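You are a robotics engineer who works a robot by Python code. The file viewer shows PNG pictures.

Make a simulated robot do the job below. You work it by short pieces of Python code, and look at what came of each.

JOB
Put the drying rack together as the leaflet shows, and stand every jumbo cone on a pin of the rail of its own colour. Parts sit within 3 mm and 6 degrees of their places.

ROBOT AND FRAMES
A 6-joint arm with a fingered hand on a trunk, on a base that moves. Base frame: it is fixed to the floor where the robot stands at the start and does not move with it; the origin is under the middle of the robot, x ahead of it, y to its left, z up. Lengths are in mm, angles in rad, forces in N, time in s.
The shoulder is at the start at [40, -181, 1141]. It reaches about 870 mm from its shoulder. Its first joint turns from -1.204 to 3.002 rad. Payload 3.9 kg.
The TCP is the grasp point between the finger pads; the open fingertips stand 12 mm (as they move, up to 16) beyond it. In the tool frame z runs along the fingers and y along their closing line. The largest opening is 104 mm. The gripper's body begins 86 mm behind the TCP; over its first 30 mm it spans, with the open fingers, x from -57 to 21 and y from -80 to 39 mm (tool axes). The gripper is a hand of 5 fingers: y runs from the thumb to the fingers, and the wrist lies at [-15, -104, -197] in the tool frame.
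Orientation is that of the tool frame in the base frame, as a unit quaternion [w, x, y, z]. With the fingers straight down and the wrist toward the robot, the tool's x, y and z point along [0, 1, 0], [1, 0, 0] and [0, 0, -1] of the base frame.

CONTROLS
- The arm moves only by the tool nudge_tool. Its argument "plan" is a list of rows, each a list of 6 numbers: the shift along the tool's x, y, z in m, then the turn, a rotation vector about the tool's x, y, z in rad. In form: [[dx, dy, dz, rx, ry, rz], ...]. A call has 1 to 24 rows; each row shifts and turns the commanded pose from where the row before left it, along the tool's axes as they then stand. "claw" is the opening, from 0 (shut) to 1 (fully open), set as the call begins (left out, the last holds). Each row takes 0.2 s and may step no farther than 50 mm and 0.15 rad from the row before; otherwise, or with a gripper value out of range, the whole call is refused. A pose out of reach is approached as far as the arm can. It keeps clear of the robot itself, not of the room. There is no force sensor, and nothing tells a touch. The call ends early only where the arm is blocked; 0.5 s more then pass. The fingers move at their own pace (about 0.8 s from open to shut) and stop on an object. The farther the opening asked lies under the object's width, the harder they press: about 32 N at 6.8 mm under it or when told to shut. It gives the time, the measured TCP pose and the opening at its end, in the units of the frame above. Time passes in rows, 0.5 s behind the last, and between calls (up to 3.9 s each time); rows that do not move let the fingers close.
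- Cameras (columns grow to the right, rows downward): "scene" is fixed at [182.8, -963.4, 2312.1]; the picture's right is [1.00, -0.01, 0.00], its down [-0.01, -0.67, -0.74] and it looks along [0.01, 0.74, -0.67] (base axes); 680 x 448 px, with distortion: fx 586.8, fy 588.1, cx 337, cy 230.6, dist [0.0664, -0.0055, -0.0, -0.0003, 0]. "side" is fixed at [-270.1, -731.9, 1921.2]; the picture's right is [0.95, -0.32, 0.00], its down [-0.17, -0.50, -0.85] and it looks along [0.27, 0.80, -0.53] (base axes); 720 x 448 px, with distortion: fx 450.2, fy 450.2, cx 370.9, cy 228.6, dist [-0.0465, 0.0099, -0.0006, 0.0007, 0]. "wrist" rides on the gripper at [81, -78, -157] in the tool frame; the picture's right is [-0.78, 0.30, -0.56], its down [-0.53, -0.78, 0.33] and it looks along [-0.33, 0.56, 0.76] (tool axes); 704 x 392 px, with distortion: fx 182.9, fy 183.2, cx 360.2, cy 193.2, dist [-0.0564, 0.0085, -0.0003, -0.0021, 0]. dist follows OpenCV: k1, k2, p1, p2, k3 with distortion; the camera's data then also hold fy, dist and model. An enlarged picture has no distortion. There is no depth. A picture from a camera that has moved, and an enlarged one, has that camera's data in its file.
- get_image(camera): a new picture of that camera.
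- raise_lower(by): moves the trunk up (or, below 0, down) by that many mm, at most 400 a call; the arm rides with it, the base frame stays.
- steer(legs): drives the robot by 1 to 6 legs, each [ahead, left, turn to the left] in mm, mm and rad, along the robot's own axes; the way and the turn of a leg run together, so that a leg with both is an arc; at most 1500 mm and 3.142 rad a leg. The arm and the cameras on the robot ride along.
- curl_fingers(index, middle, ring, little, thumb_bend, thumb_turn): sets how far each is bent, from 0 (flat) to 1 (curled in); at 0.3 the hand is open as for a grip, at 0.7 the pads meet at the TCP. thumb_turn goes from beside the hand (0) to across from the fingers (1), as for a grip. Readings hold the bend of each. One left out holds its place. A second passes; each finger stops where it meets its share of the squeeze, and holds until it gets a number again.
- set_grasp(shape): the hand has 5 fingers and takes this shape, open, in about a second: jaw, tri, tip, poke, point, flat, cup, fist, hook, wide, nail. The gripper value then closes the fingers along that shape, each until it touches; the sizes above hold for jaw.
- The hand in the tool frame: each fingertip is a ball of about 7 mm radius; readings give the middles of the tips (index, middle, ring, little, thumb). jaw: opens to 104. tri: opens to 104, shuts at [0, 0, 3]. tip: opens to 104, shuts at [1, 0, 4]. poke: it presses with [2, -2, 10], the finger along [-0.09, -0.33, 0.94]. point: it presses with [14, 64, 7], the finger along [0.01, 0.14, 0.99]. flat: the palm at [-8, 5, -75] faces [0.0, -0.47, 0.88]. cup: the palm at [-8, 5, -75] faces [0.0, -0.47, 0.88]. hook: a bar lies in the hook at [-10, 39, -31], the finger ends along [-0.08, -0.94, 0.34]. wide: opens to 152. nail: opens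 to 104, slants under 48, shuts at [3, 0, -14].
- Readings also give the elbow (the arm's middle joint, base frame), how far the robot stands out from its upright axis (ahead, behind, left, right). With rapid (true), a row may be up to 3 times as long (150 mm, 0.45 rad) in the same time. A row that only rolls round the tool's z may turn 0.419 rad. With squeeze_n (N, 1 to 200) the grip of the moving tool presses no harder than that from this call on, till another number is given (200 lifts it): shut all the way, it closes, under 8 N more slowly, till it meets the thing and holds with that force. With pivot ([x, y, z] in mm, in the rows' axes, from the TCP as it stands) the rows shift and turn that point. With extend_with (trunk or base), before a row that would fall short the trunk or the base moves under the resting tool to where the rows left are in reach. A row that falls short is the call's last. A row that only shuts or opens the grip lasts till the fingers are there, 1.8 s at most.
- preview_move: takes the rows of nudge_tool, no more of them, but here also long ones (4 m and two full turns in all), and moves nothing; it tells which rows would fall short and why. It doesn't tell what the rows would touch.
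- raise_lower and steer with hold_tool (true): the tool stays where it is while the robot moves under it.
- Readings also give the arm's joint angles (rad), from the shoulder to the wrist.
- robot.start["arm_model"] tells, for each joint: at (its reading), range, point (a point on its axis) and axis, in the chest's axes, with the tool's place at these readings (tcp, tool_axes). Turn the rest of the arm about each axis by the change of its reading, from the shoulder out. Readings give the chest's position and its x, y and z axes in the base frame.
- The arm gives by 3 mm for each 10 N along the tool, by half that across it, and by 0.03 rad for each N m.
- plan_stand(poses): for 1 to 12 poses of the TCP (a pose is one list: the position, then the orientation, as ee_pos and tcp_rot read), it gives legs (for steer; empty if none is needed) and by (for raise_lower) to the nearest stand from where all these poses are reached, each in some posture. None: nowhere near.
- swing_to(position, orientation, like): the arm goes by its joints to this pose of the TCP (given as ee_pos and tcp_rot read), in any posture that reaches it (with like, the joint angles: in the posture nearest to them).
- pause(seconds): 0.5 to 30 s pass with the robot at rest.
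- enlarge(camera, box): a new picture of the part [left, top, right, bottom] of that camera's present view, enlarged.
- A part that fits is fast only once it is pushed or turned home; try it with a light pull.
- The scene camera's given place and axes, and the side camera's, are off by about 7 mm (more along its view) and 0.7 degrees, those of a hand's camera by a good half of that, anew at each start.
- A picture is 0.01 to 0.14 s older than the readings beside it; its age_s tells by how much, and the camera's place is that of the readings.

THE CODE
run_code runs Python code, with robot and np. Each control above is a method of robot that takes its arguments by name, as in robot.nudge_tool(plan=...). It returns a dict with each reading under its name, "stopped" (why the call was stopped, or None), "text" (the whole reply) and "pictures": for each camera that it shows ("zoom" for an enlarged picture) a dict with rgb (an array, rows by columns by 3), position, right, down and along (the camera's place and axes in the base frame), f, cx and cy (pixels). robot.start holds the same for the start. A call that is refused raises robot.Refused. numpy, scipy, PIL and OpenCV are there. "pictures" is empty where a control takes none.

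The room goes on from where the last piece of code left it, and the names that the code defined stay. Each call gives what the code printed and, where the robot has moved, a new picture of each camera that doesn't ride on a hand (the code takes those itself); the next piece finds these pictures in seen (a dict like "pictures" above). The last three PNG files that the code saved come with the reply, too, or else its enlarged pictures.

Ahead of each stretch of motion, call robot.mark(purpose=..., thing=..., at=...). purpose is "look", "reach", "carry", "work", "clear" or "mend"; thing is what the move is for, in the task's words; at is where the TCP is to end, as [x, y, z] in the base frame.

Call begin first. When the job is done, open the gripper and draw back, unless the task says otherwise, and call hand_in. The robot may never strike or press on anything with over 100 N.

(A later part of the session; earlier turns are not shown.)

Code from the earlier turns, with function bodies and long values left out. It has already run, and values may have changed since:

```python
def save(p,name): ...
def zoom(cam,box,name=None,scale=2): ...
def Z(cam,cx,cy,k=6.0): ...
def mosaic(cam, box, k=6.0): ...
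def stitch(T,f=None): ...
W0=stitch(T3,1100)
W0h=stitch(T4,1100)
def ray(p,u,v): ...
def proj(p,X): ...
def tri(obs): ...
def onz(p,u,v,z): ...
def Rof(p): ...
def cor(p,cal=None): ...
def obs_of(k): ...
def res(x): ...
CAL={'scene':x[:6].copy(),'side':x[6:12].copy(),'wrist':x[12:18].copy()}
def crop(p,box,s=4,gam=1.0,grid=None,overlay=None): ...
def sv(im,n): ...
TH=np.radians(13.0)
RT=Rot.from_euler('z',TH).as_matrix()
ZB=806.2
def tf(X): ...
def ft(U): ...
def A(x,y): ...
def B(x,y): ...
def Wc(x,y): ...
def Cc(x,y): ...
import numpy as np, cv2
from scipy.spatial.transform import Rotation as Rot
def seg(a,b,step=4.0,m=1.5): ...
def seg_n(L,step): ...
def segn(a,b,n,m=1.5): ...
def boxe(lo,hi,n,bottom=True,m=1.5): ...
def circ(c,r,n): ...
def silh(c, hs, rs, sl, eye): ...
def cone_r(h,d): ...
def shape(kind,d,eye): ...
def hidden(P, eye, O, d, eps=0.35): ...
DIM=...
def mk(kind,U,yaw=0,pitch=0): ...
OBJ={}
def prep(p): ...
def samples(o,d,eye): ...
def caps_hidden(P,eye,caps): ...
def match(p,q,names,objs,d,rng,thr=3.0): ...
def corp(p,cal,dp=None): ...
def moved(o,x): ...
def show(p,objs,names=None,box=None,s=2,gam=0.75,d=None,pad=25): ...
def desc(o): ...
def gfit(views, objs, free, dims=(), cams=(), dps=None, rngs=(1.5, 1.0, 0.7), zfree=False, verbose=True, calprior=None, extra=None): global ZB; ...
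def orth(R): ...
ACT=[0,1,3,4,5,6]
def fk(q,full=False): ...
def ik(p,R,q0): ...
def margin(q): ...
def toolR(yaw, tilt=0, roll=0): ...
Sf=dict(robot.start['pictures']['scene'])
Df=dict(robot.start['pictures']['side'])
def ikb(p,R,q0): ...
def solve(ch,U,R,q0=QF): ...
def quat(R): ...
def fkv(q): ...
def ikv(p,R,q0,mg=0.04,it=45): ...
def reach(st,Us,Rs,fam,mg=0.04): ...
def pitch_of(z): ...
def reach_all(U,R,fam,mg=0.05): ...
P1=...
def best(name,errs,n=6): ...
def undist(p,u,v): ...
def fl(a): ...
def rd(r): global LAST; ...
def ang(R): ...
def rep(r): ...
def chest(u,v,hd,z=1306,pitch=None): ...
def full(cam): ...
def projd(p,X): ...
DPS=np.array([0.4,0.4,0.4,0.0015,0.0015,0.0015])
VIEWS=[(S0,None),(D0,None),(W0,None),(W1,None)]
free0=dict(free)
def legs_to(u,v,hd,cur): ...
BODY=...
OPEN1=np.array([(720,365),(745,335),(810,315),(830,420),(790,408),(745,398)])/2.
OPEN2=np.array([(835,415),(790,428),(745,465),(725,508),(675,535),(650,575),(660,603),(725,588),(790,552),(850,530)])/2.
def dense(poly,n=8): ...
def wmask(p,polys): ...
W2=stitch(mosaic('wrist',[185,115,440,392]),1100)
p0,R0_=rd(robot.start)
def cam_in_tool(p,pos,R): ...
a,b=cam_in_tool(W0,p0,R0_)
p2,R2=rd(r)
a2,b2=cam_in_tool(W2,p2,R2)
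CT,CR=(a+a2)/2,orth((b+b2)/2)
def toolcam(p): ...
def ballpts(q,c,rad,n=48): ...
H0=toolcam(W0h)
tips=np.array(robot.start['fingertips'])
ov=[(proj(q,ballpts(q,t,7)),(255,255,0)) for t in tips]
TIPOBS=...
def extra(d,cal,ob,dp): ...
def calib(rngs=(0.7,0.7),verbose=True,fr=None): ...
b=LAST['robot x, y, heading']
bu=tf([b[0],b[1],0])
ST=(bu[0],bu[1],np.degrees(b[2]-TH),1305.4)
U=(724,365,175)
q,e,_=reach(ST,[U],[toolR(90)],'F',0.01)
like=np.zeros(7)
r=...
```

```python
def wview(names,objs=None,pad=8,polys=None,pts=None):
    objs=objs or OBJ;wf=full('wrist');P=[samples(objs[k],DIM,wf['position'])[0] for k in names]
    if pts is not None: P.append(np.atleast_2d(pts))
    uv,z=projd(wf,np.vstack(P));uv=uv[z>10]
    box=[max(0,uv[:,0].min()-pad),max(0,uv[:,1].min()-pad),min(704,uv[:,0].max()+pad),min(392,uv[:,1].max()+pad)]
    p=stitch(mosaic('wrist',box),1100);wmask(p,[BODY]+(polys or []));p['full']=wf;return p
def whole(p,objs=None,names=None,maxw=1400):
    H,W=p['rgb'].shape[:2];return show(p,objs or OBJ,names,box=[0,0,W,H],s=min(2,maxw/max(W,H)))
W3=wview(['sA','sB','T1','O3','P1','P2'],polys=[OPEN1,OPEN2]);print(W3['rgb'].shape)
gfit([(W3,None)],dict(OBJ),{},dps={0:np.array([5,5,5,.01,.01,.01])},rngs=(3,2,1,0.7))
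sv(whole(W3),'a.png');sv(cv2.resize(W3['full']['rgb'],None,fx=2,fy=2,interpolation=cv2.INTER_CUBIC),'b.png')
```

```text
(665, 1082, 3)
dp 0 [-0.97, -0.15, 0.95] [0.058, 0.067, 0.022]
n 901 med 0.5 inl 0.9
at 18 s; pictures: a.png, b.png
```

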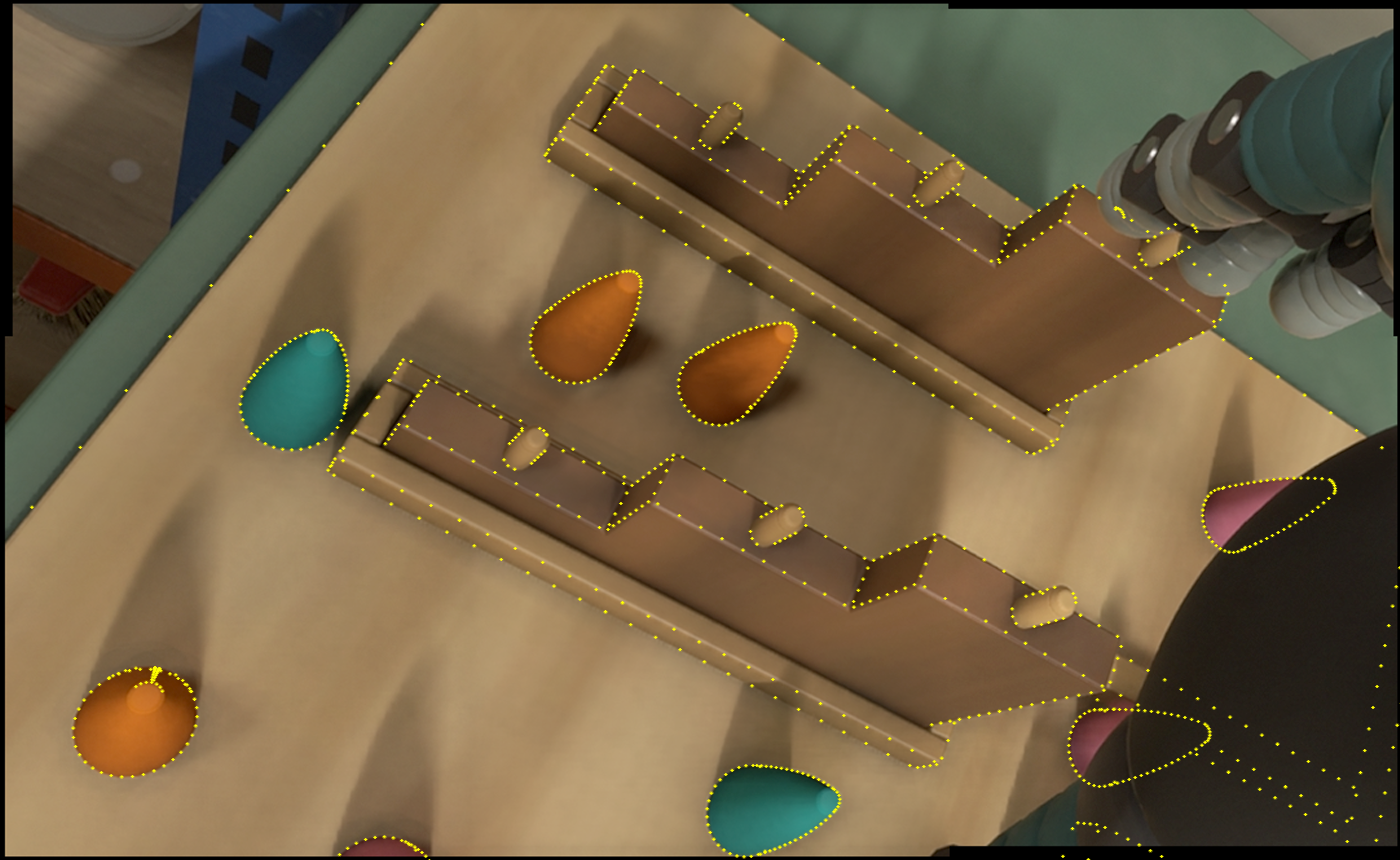

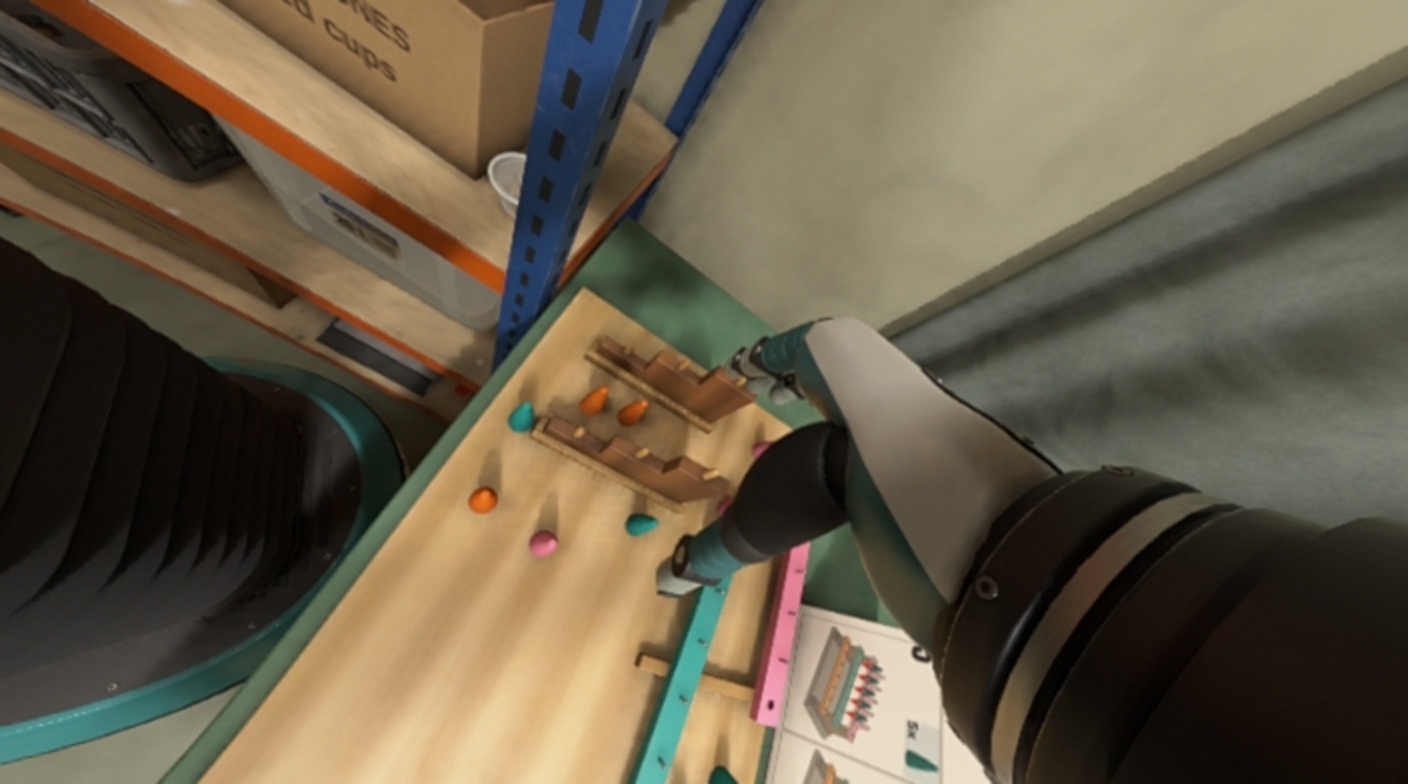

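```python
VIEWS.append((W3,None));DPS=np.array([0.5,0.5,0.5,0.0015,0.0015,0.0015]);calib(verbose=False);print(ZB,CAL['wrist'],desc(OBJ['sB']),desc(OBJ['sA']),desc(OBJ['base']))
CMD=(ft((724,365,175))+[0,0,806.67-ZB],toolR(90))
def slerp(Ra,Rb,s): return Ra@Rot.from_rotvec(Rot.from_matrix(Ra.T@Rb).as_rotvec()*s).as_matrix()
def path(wps,start=None,vmax=45.,wmax=0.14,blend=25.,v0=20.,v1=10.,acc=14.):
    # wps: list of (p world,R); returns poses per row, corners rounded, speed ramps (mm per row)
    P=[start or CMD]+list(wps);dense_=[]
    for (pa,Ra),(pb,Rb) in zip(P[:-1],P[1:]):
        n=max(1,int(np.ceil(max(np.linalg.norm(pb-pa),np.linalg.norm(Rot.from_matrix(Ra.T@Rb).as_rotvec())*vmax/wmax)/1.0)))
        rv=Rot.from_matrix(Ra.T@Rb).as_rotvec();s=np.arange(n)/n
        dense_+=list(zip(pa+(pb-pa)*s[:,None],Ra@Rot.from_rotvec(rv*s[:,None]).as_matrix()))
    dense_.append(P[-1]);X=np.array([d[0] for d in dense_]);N=len(X)
    if len(P)>2 and blend>0:
        cs=np.vstack([np.zeros(3),np.cumsum(X,0)]);i=np.arange(N);h=np.minimum(int(blend),np.minimum(i,N-1-i)//2);X=(cs[i+h+1]-cs[i-h])/(2*h+1)[:,None]
    L=N-1;n=1
    while True:
        k=np.arange(n);v=np.minimum(vmax,np.minimum(v0+acc*k,v1+acc*k[::-1]))
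        if v.sum()>=L: break
        n+=1
    s=np.cumsum(v)*L/v.sum();out=[]
    for x in s:
        i=min(int(x),N-2) if N>1 else 0;f=x-i;out.append((X[i]*(1-f)+X[i+1]*f,slerp(dense_[i][1],dense_[i+1][1],f)))
    out[-1]=P[-1];return out
def rows_of(poses,start=None):
    p,R=start or CMD;rows=[]
    for p2,R2 in poses: rows.append(fl(np.r_[R.T@(p2-p)/1000,Rot.from_matrix(R.T@R2).as_rotvec()]));p,R=p2,R2
    return rows
def run(poses,claw=None,quiet=False,**kw):
    global CMD
    for i in range(0,len(poses),24):
        ch=poses[i:i+24];a=dict(plan=rows_of(ch),**kw)
        if claw is not None: a['claw']=float(claw)
        r=robot.nudge_tool(**a);CMD=ch[-1];p,R=rd(r)
        if r['stopped']: print('STOPPED',r['stopped']);print(r['text']);break
    if not quiet: print('t',r['time'],'U',tf(p),ang(R),'err',RT.T@(p-CMD[0]),np.degrees(RT.T@Rot.from_matrix(R@CMD[1].T).as_rotvec()),'w',r['grip_width'])
    return r
def pv(poses):
    t=robot.preview_move(plan=rows_of(poses[:: max(1,int(np.ceil(len(poses)/23)))]+[poses[-1]]))['text'];return t
def T(U,yaw=0,tilt=0,roll=0): return (ft(U),toolR(yaw,tilt,roll))
sB=tf(OBJ['sB']['p'])
ps=path([T(sB+[8,0,135],90),T(sB+[8,0,52],90)],vmax=28,v0=10,v1=7,acc=8,blend=12);print(len(ps),[tf(p[0]).round(0).tolist() for p in ps]);print(pv(ps))
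```

```text
806.7364063233481 [ 1.88  0.48  2.16  0.   -0.01  0.  ] [716.36, 386.96, 0.0, -0.06, -0.0, -0.08] [716.39, 477.0, 0.0, 0.06, -0.0, 0.05] [865.44, -37.5, 0.0, -0.02, 0.0, 0.0]
8 [[724.0, 369.0, 168.0], [724.0, 376.0, 155.0], [724.0, 385.0, 136.0], [724.0, 387.0, 113.0], [724.0, 387.0, 89.0], [724.0, 387.0, 70.0], [724.0, 387.0, 58.0], [724.0, 387.0, 52.0]]
every row is in reach
fingertips at the last pose, as now bent (base frame): [[600.0, 595.0, 856.0], [616.0, 600.0, 855.0], [633.0, 604.0, 859.0], [648.0, 605.0, 878.0], [632.0, 483.0, 857.0]]
at 18 s; pictures: scene, side
```

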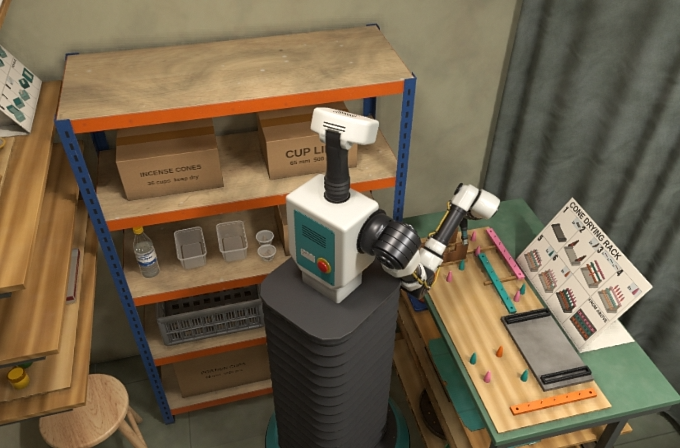

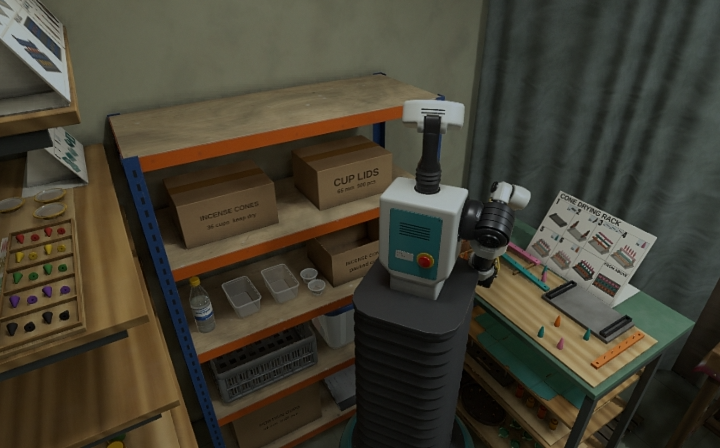

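```python
r=run(ps,claw=0.32);print(r['text'])
W4=wview(['sB','O1','O2','T1','sA']);
gfit([(W4,None)],dict(OBJ),{},dps={0:np.array([5,5,5,.01,.01,.01])},rngs=(2,1,0.7))
sv(whole(W4),'a.png')
```

```text
t 20.0 U [724.32 385.24  53.36] [89.74  0.03  0.23] err [-0.03 -1.72  1.36] [ 0.03  0.23 -0.26] w 31.9
time: 20.0
ee_pos: [619.1, 538.3, 860.1]
tcp_rot: [-0.002, -0.111, 0.994, 0.0]
grip_width: 31.9
shape: jaw
bend: [0.57, 0.57, 0.57, 0.57, 0.58, 1.0]
fingertips: [[6.4, 23.3, 4.1], [-10.8, 22.6, 4.6], [-26.3, 23.7, 0.3], [-42.6, 26.2, -11.5], [0.3, -24.4, 2.5]]
joint angles: [0.367, -0.124, 0.0, 1.566, 0.391, -1.522, -0.867]
elbow: [412.2, 244.7, 1009.5]
joints allow a turn about the tool's z of: [0.175, -1.571]
trunk travel left (down, up): [-409.0, 48.0]
robot x, y, heading: [209.9, 223.3, 0.843]
stands out: [579.0, 312.0, 294.0, 288.0]
chest position: [190.5, 202.5, 1306.5]
chest axes: [[0.6657, 0.7462, -0.0081], [-0.7462, 0.6657, 0.0016], [0.0066, 0.005, 1.0]]
dp 0 [-1.04, -0.63, 0.16] [0.028, 0.157, -0.128]
n 580 med 0.62 inl 0.87
at 20 s; pictures: scene, side, a.png
```

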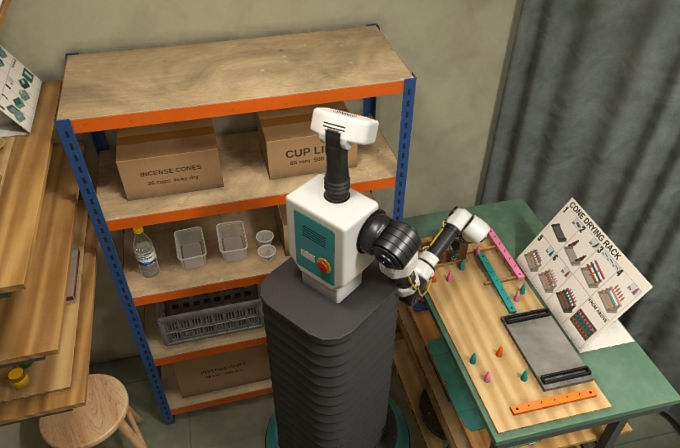

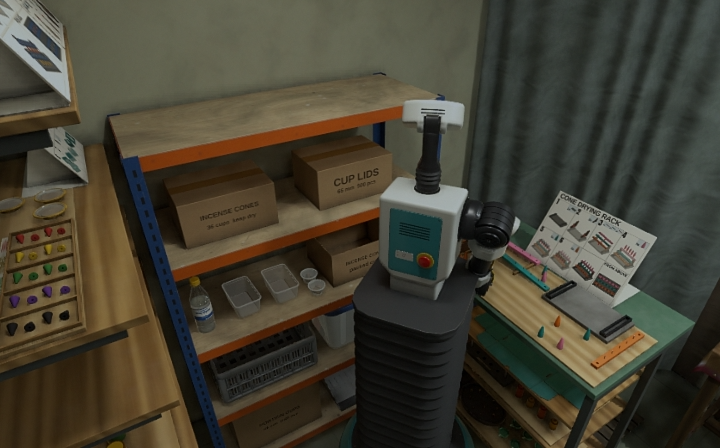

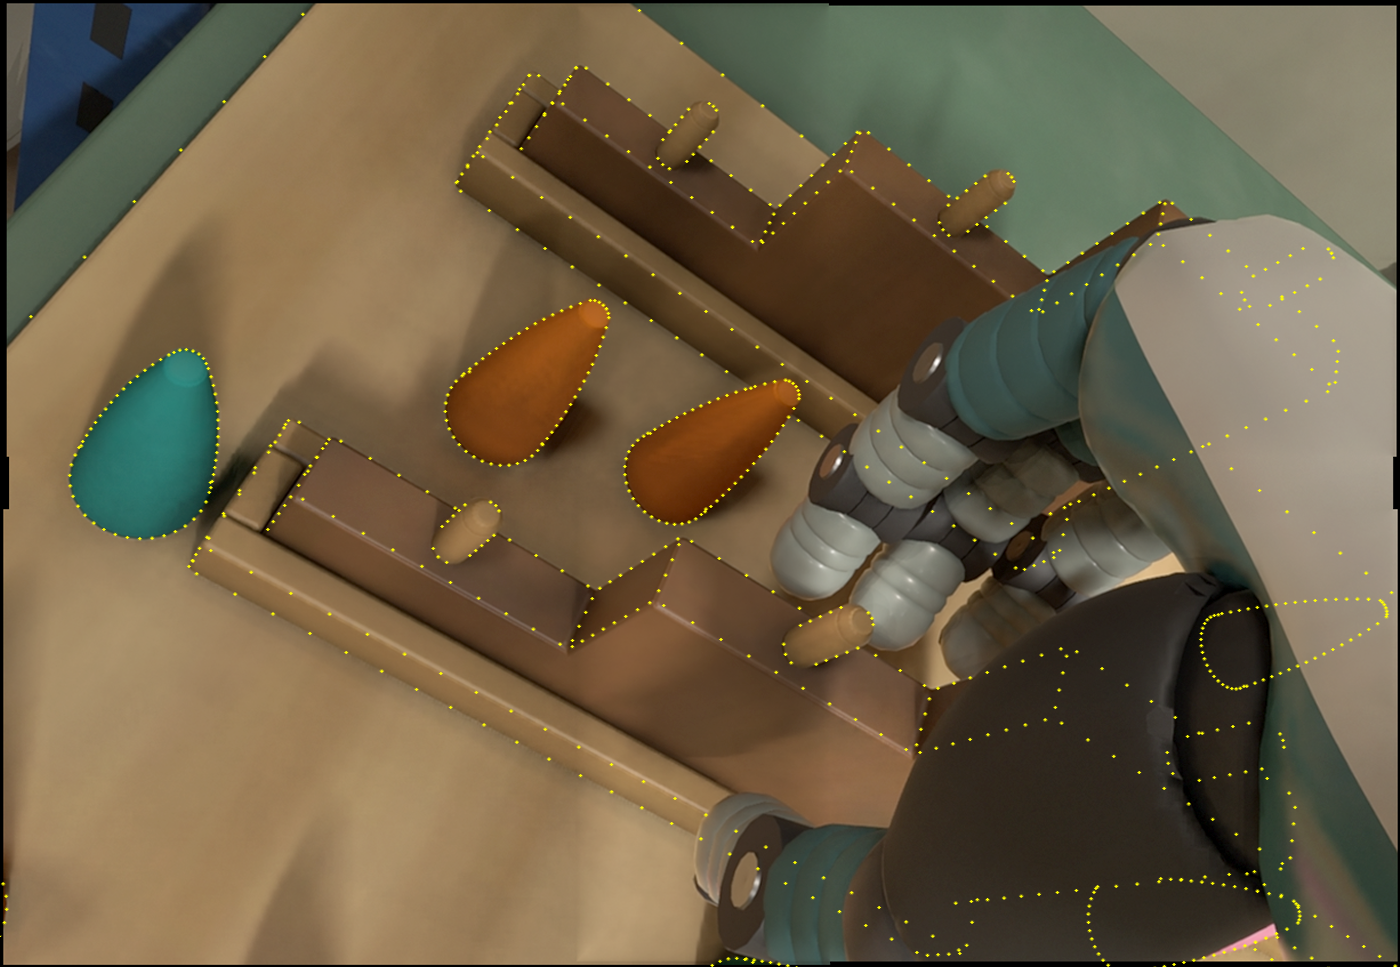

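```python
def hold(n=1): return [CMD]*n
def shift(d,rot=None):
    R=CMD[1] if rot is None else Rot.from_rotvec(RT@np.radians(rot)).as_matrix()@CMD[1]
    return (CMD[0]+RT@np.array(d,float),R)
tgt=shift([0,2.2,-0.5])
r=run([tgt]*4,claw=0);print(r['fingertips'],r['bend'])
W5=wview(['sB','O1','O2','T1','sA']);sv(whole(W5),'a.png')
```

```text
t 21.3 U [723.93 389.74  53.06] [89.74  0.01  0.11] err [-0.43  0.58  1.56] [ 0.01  0.11 -0.26] w 5.6
[[6.2, 6.6, 4.1], [-11.2, 7.6, 4.0], [-28.0, 7.3, 1.7], [-41.7, 7.3, -12.0], [0.2, -14.5, 2.7]] [0.7, 0.69, 0.69, 0.7, 0.66, 1.0]
at 21 s; pictures: scene, side, a.png
```

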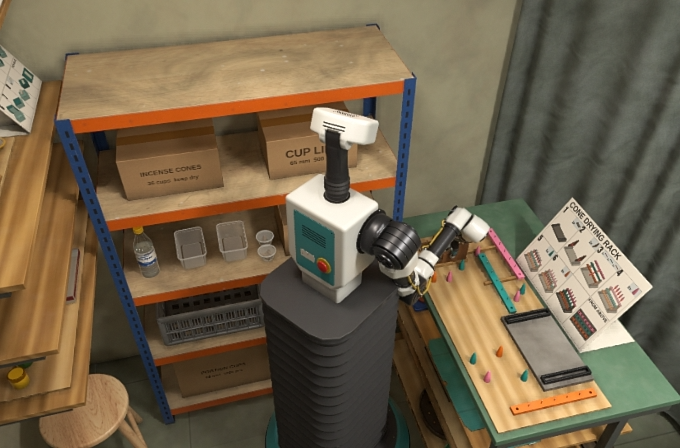

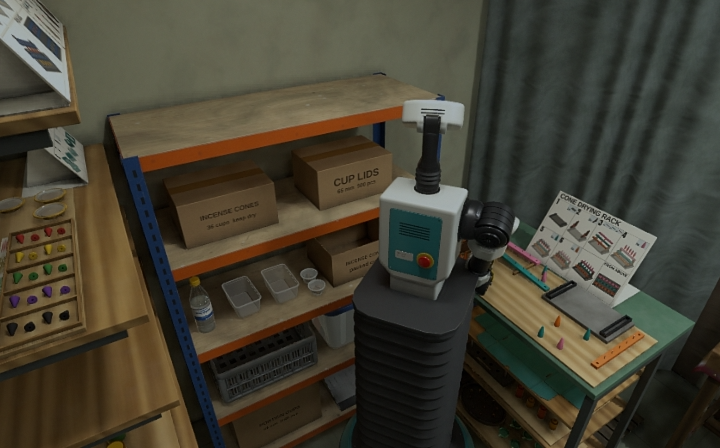

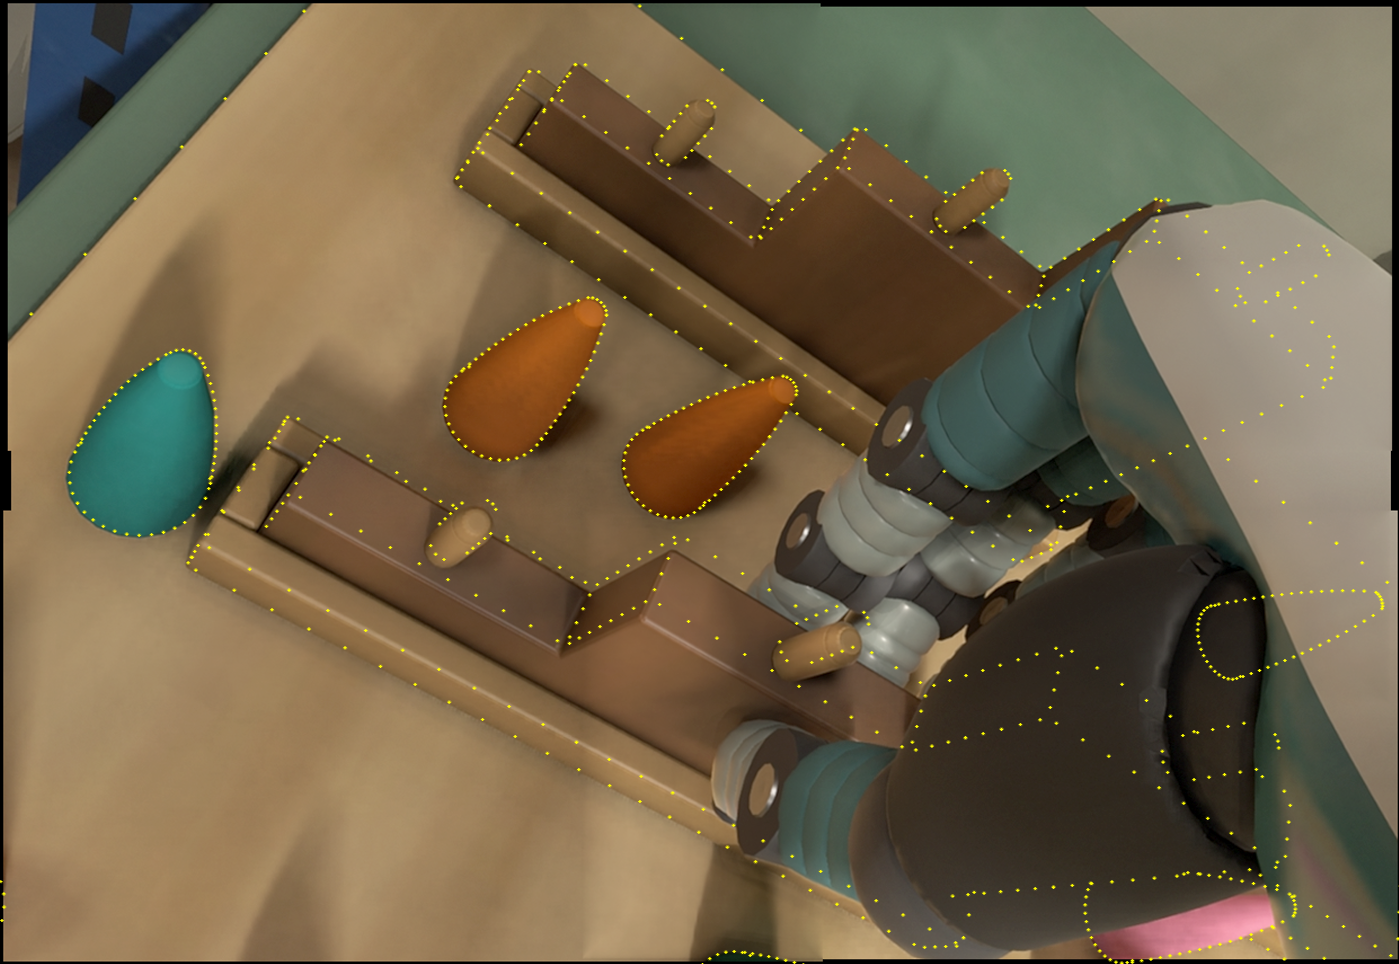

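```python
def pixpoly(p,pts,maxw=1400):
    H,W=p['rgb'].shape[:2];s=min(2,maxw/max(W,H));uv=np.array(pts,float)/s
    d=np.array([ray(p,u,v)[1] for u,v in uv]);wf=p['full'];return projd(dict(wf,dp=-CAL['wrist']),p['position']+d*200)[0]
JAW1=pixpoly(W5,[(742,592),(775,535),(810,485),(865,450),(900,380),(1110,235),(1200,400),(1200,560),(930,700),(850,650)])
JAW2=pixpoly(W5,[(705,790),(720,725),(760,712),(900,738),(925,690),(1000,610),(1200,535),(1290,600),(1290,885),(1010,960),(900,950),(850,905),(735,855)])
wmask(W5,[BODY,JAW1,JAW2])
tmp=dict(OBJ)
gfit([(W5,None)],tmp,{'sB':[0,1,2,3,4,5]},dps={0:np.array([2,2,2,.004,.004,.004])},rngs=(2.5,2,1,0.7,0.5),verbose=2)
print(desc(OBJ['sB']));sv(whole(W5,tmp),'a.png')
def truetool(p):
    q=corp(p,CAL);q0=corp(toolcam(p),CAL);R=Rof(q)@Rof(q0).T;return q['position']-R@q0['position'],R
for w in (W4,W5): a,b=truetool(w);print(tf(a),ang(b))
```

```text
sB [715.96, 387.33, 0.44, 0.07, 0.41, 2.47] sd [0.28, 0.61, 0.96, 0.47, 0.53, 0.35] [('wr', 90, 98)]
dp 0 [0.07, -0.18, -0.18] [0.016, 0.096, 0.018]
n 540 med 0.58 inl 0.91
[716.36, 386.96, 0.0, -0.06, -0.0, -0.08]
[723.92 384.77  53.4 ] [89.79  0.02  0.14]
[723.92 388.1   53.52] [89.84  0.05  0.16]
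at 21 s; pictures: a.png
```

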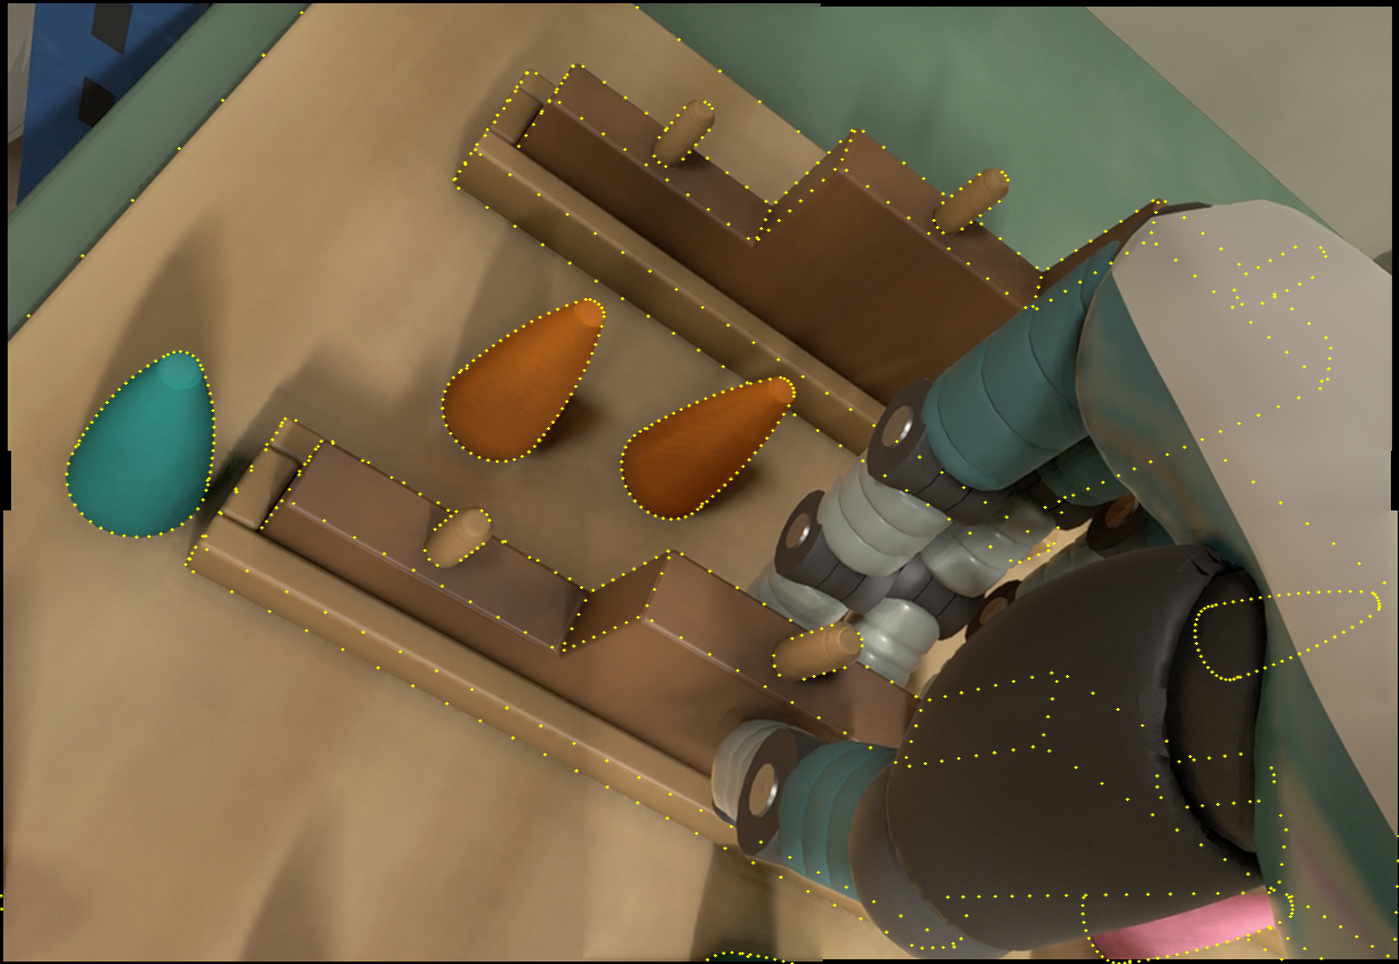

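```python
def basept(x,y,z): o=OBJ['base'];return o['p']+o['R']@[x,y,z]
skR=tf(basept(0,-115,DIM['bH']));skL=tf(basept(0,115,DIM['bH']));print(skR,skL)
robot.mark(purpose='carry',thing='side of the rack',at=fl(ft(skR+[8,3,53])))
c0=tf(CMD[0])
up=path([T(c0+[0,1.8,6],90),T(c0+[0,1.8,78],90),T([c0[0]+40,c0[1]-90,c0[2]+80],90),T(skR+[8,5,53+50],90),T(skR+[8,5,52+25],90)],vmax=42,v0=4,v1=8,acc=7,blend=18)
print(len(up),[tf(p[0]).round(0).tolist() for p in up]);print(pv(up)[:200])
r=run(up);print(r['fingertips'],r['joint angles'])
def carried(o,toolA,toolB):
    Rr=toolB[1]@toolA[1].T;return dict(o,p=toolB[0]+Rr@(o['p']-toolA[0]),R=Rr@o['R'])
sB_old=dict(OBJ['sB']);CUR=dict(OBJ)
W6=wview(['base'],polys=[JAW1,JAW2]);CUR['sB']=carried(tmp['sB'],truetool(W5),truetool(W6));sv(whole(W6,CUR),'a.png')
```

```text
[ 865.41 -152.5    16.55] [865.48  77.5   16.55]
22 [[724.0, 390.0, 55.0], [724.0, 391.0, 65.0], [724.0, 391.0, 82.0], [724.0, 391.0, 106.0], [728.0, 383.0, 128.0], [742.0, 351.0, 130.0], [757.0, 315.0, 131.0], [770.0, 277.0, 131.0], [779.0, 239.0, 130.0], [789.0, 200.0, 129.0], [798.0, 161.0, 128.0], [807.0, 122.0, 127.0], [817.0, 84.0, 126.0], [826.0, 45.0, 125.0], [836.0, 6.0, 124.0], [845.0, -33.0, 123.0], [855.0, -71.0, 122.0], [863.0, -104.0, 121.0], [869.0, -131.0, 120.0], [873.0, -146.0, 114.0], [873.0, -148.0, 101.0], [873.0, -148.0, 94.0]]
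every row is in reach
fingertips at the last pose, as now bent (base frame): [[877.0, 59.0, 897.0], [893.0, 64.0, 897.0], [910.0, 66.0, 899.0], [925.0, 70.0, 913.0], [888.0, 39.0, 898.0]]
t 26.3 U [ 873.34 -150.     92.76] [89.74  0.03  0.23] err [-0.07 -2.5  -0.78] [ 0.03  0.23 -0.26] w 2.0
[[6.1, 8.6, 4.4], [-11.0, 7.0, 4.2], [-27.8, 4.3, 0.8], [-42.2, 2.9, -11.7], [1.0, -11.8, 2.5]] [0.208, 1.141, 0.0, 0.923, 1.754, -1.482, -1.593]
at 26 s; pictures: scene, side, a.png
```

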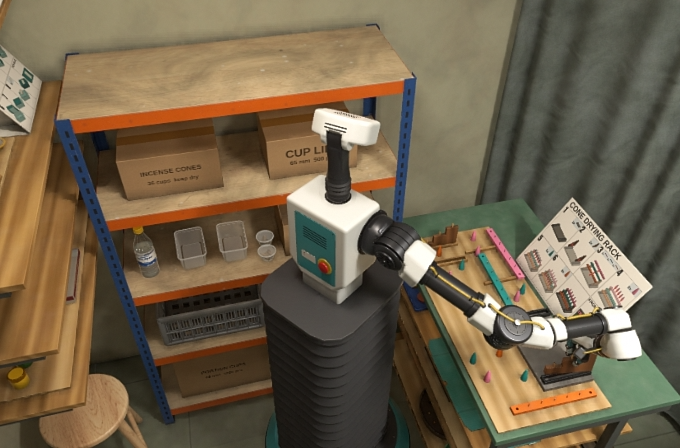

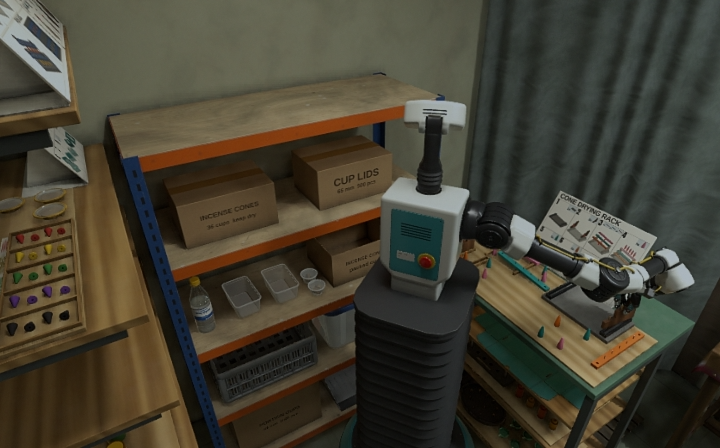

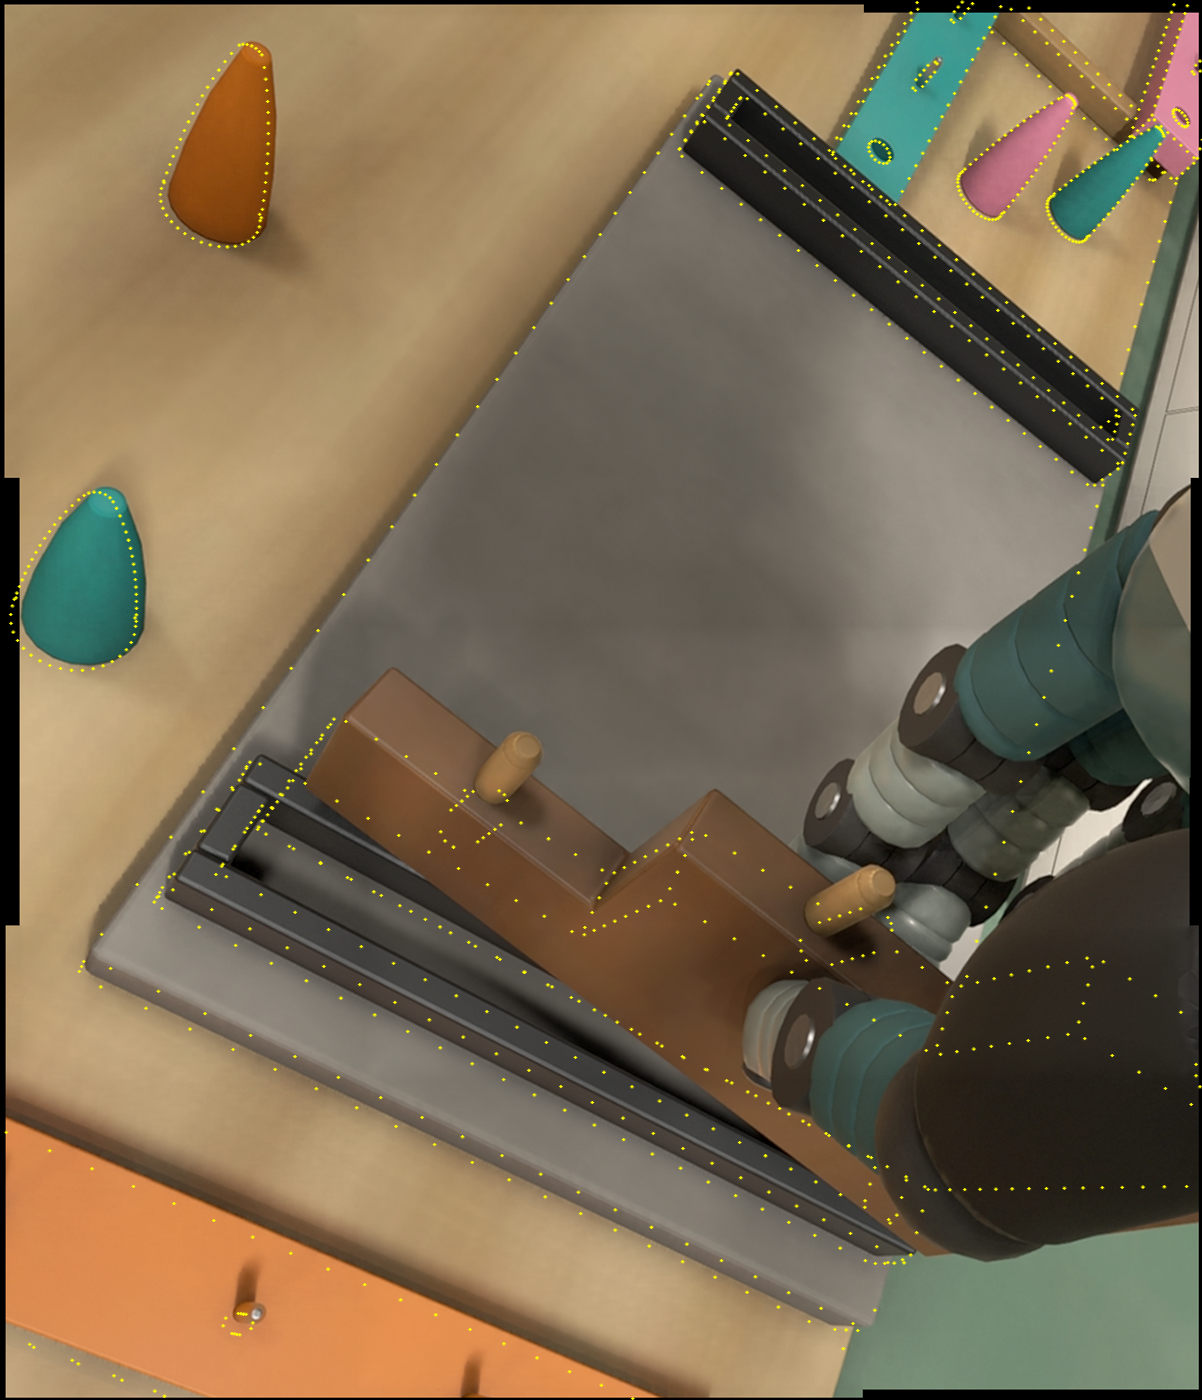

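```python
def handspheres(r,tool=None):
    p,R=tool or rd(r);tp=np.array(r['fingertips']);S_=[]
    def chain(pts,rads,n=5):
        for a,b,ra,rb in zip(pts[:-1],pts[1:],rads[:-1],rads[1:]):
            for s in np.linspace(0,1,n): S_.append((np.array(a)*(1-s)+np.array(b)*s,ra*(1-s)+rb*s))
    for i,(x,z) in enumerate([(11,-72),(-9,-76),(-28,-74),(-46,-76)]):
        m=np.array([x,24,z]);t=tp[i];d=t-m;L=np.linalg.norm(d);nrm=np.array([0,d[2],-d[1]])/np.hypot(d[1],d[2]);bul=np.sqrt(max(90**2-L*L,100))*0.36*(1 if i<3 else .8)
        chain([m,m+d*0.45+nrm*bul,m+d*0.75+nrm*bul*0.75,t],[12,10.5,9,8])
    t=tp[4];m=np.array([2,-28,-95.]);d=t-m;nrm=-np.array([0,d[2],-d[1]])/np.hypot(d[1],d[2])
    chain([m,m+d*0.45+nrm*10,m+d*0.75+nrm*8,t],[24,14,11,9])
    chain([(-16,10,-90),(-16,-30,-112),(-15,-70,-150),(-15,-104,-197)],[40,42,45,55],3)
    chain([(81,-78,-157),(40,-80,-165)],[22,10],3)
    return [(p+R@c,rad) for c,rad in S_]
def armspheres(r):
    q=np.array(r['joint angles']);_,_,ps,_=fkv(q[ACT][None]);cR=orth(np.array(r['chest axes']).T);P=ps[0]@cR.T+r['chest position'];out=[]
    pts=[P[0],P[1],P[2],P[3],P[4]-0*(P[4]-P[3]),P[5]];rads=[75,70,62,55,62,55]
    for a,b,ra,rb in zip(pts[:-1],pts[1:],rads[:-1],rads[1:]):
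        for s in np.linspace(0,1,7): out.append((a*(1-s)+b*s,(ra*(1-s)+rb*s)*0.85))
    return out
FULL={'scene':Sf,'side':Df}
def fview(cam,names,objs,pad=5,pts=None):
    P=[samples(objs[k],DIM,FULL[cam]['position'])[0] for k in names]
    if pts is not None: P.append(np.atleast_2d(pts))
    uv,z=projd(FULL[cam],np.vstack(P));box=[uv[:,0].min()-pad,uv[:,1].min()-pad,uv[:,0].max()+pad,uv[:,1].max()+pad]
    p=stitch(mosaic(cam,box),3550 if cam=='scene' else 2620);p['caps']=handspheres(LAST)+armspheres(LAST);return p
def rot_about(o,c,rv):
    Rr=Rot.from_rotvec(RT@np.radians(rv)).as_matrix();return dict(o,p=c+Rr@(o['p']-c),R=Rr@o['R'])
WD=np.array([2,2,2,.004,.004,.004])
gfit([(W6,['base','T5','O4','ro','P4','T3','rt'])],CUR,{},dps={0:WD},rngs=(3,2,1,0.7))
tp,tR=truetool(W6);print(tf(tp),ang(tR))
CUR['sB']=dict(kind='side',p=tp+RT@[-8,-1,-53],R=RT@Rot.from_euler('z',-7,degrees=True).as_matrix())
S6=fview('scene',['sB'],CUR,12);D6=fview('side',['sB'],CUR,12)
gfit([(W6,['sB']),(S6,['sB']),(D6,['sB'])],CUR,{'sB':[0,1,2,3,4,5]},rngs=(3,3,2,1.5,1,0.7,0.5),verbose=2)
sv(whole(W6,CUR),'a.png');sv(whole(S6,CUR),'b.png');sv(whole(D6,CUR),'c.png')
```

```text
dp 0 [-1.14, 1.04, -1.05] [-0.009, 0.004, 0.053]
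n 699 med 0.56 inl 0.83
[ 873.26 -149.22   92.75] [89.83  0.15  0.24]
sB [867.25, -150.8, 39.7, -9.82, -2.55, -2.04] sd [0.11, 0.1, 0.18, 0.12, 0.15, 0.08] [('wr', 111, 124), ('sc', 117, 135), ('si', 125, 169)]
n 425 med 0.61 inl 0.83
at 26 s; pictures: a.png, b.png, c.png
```

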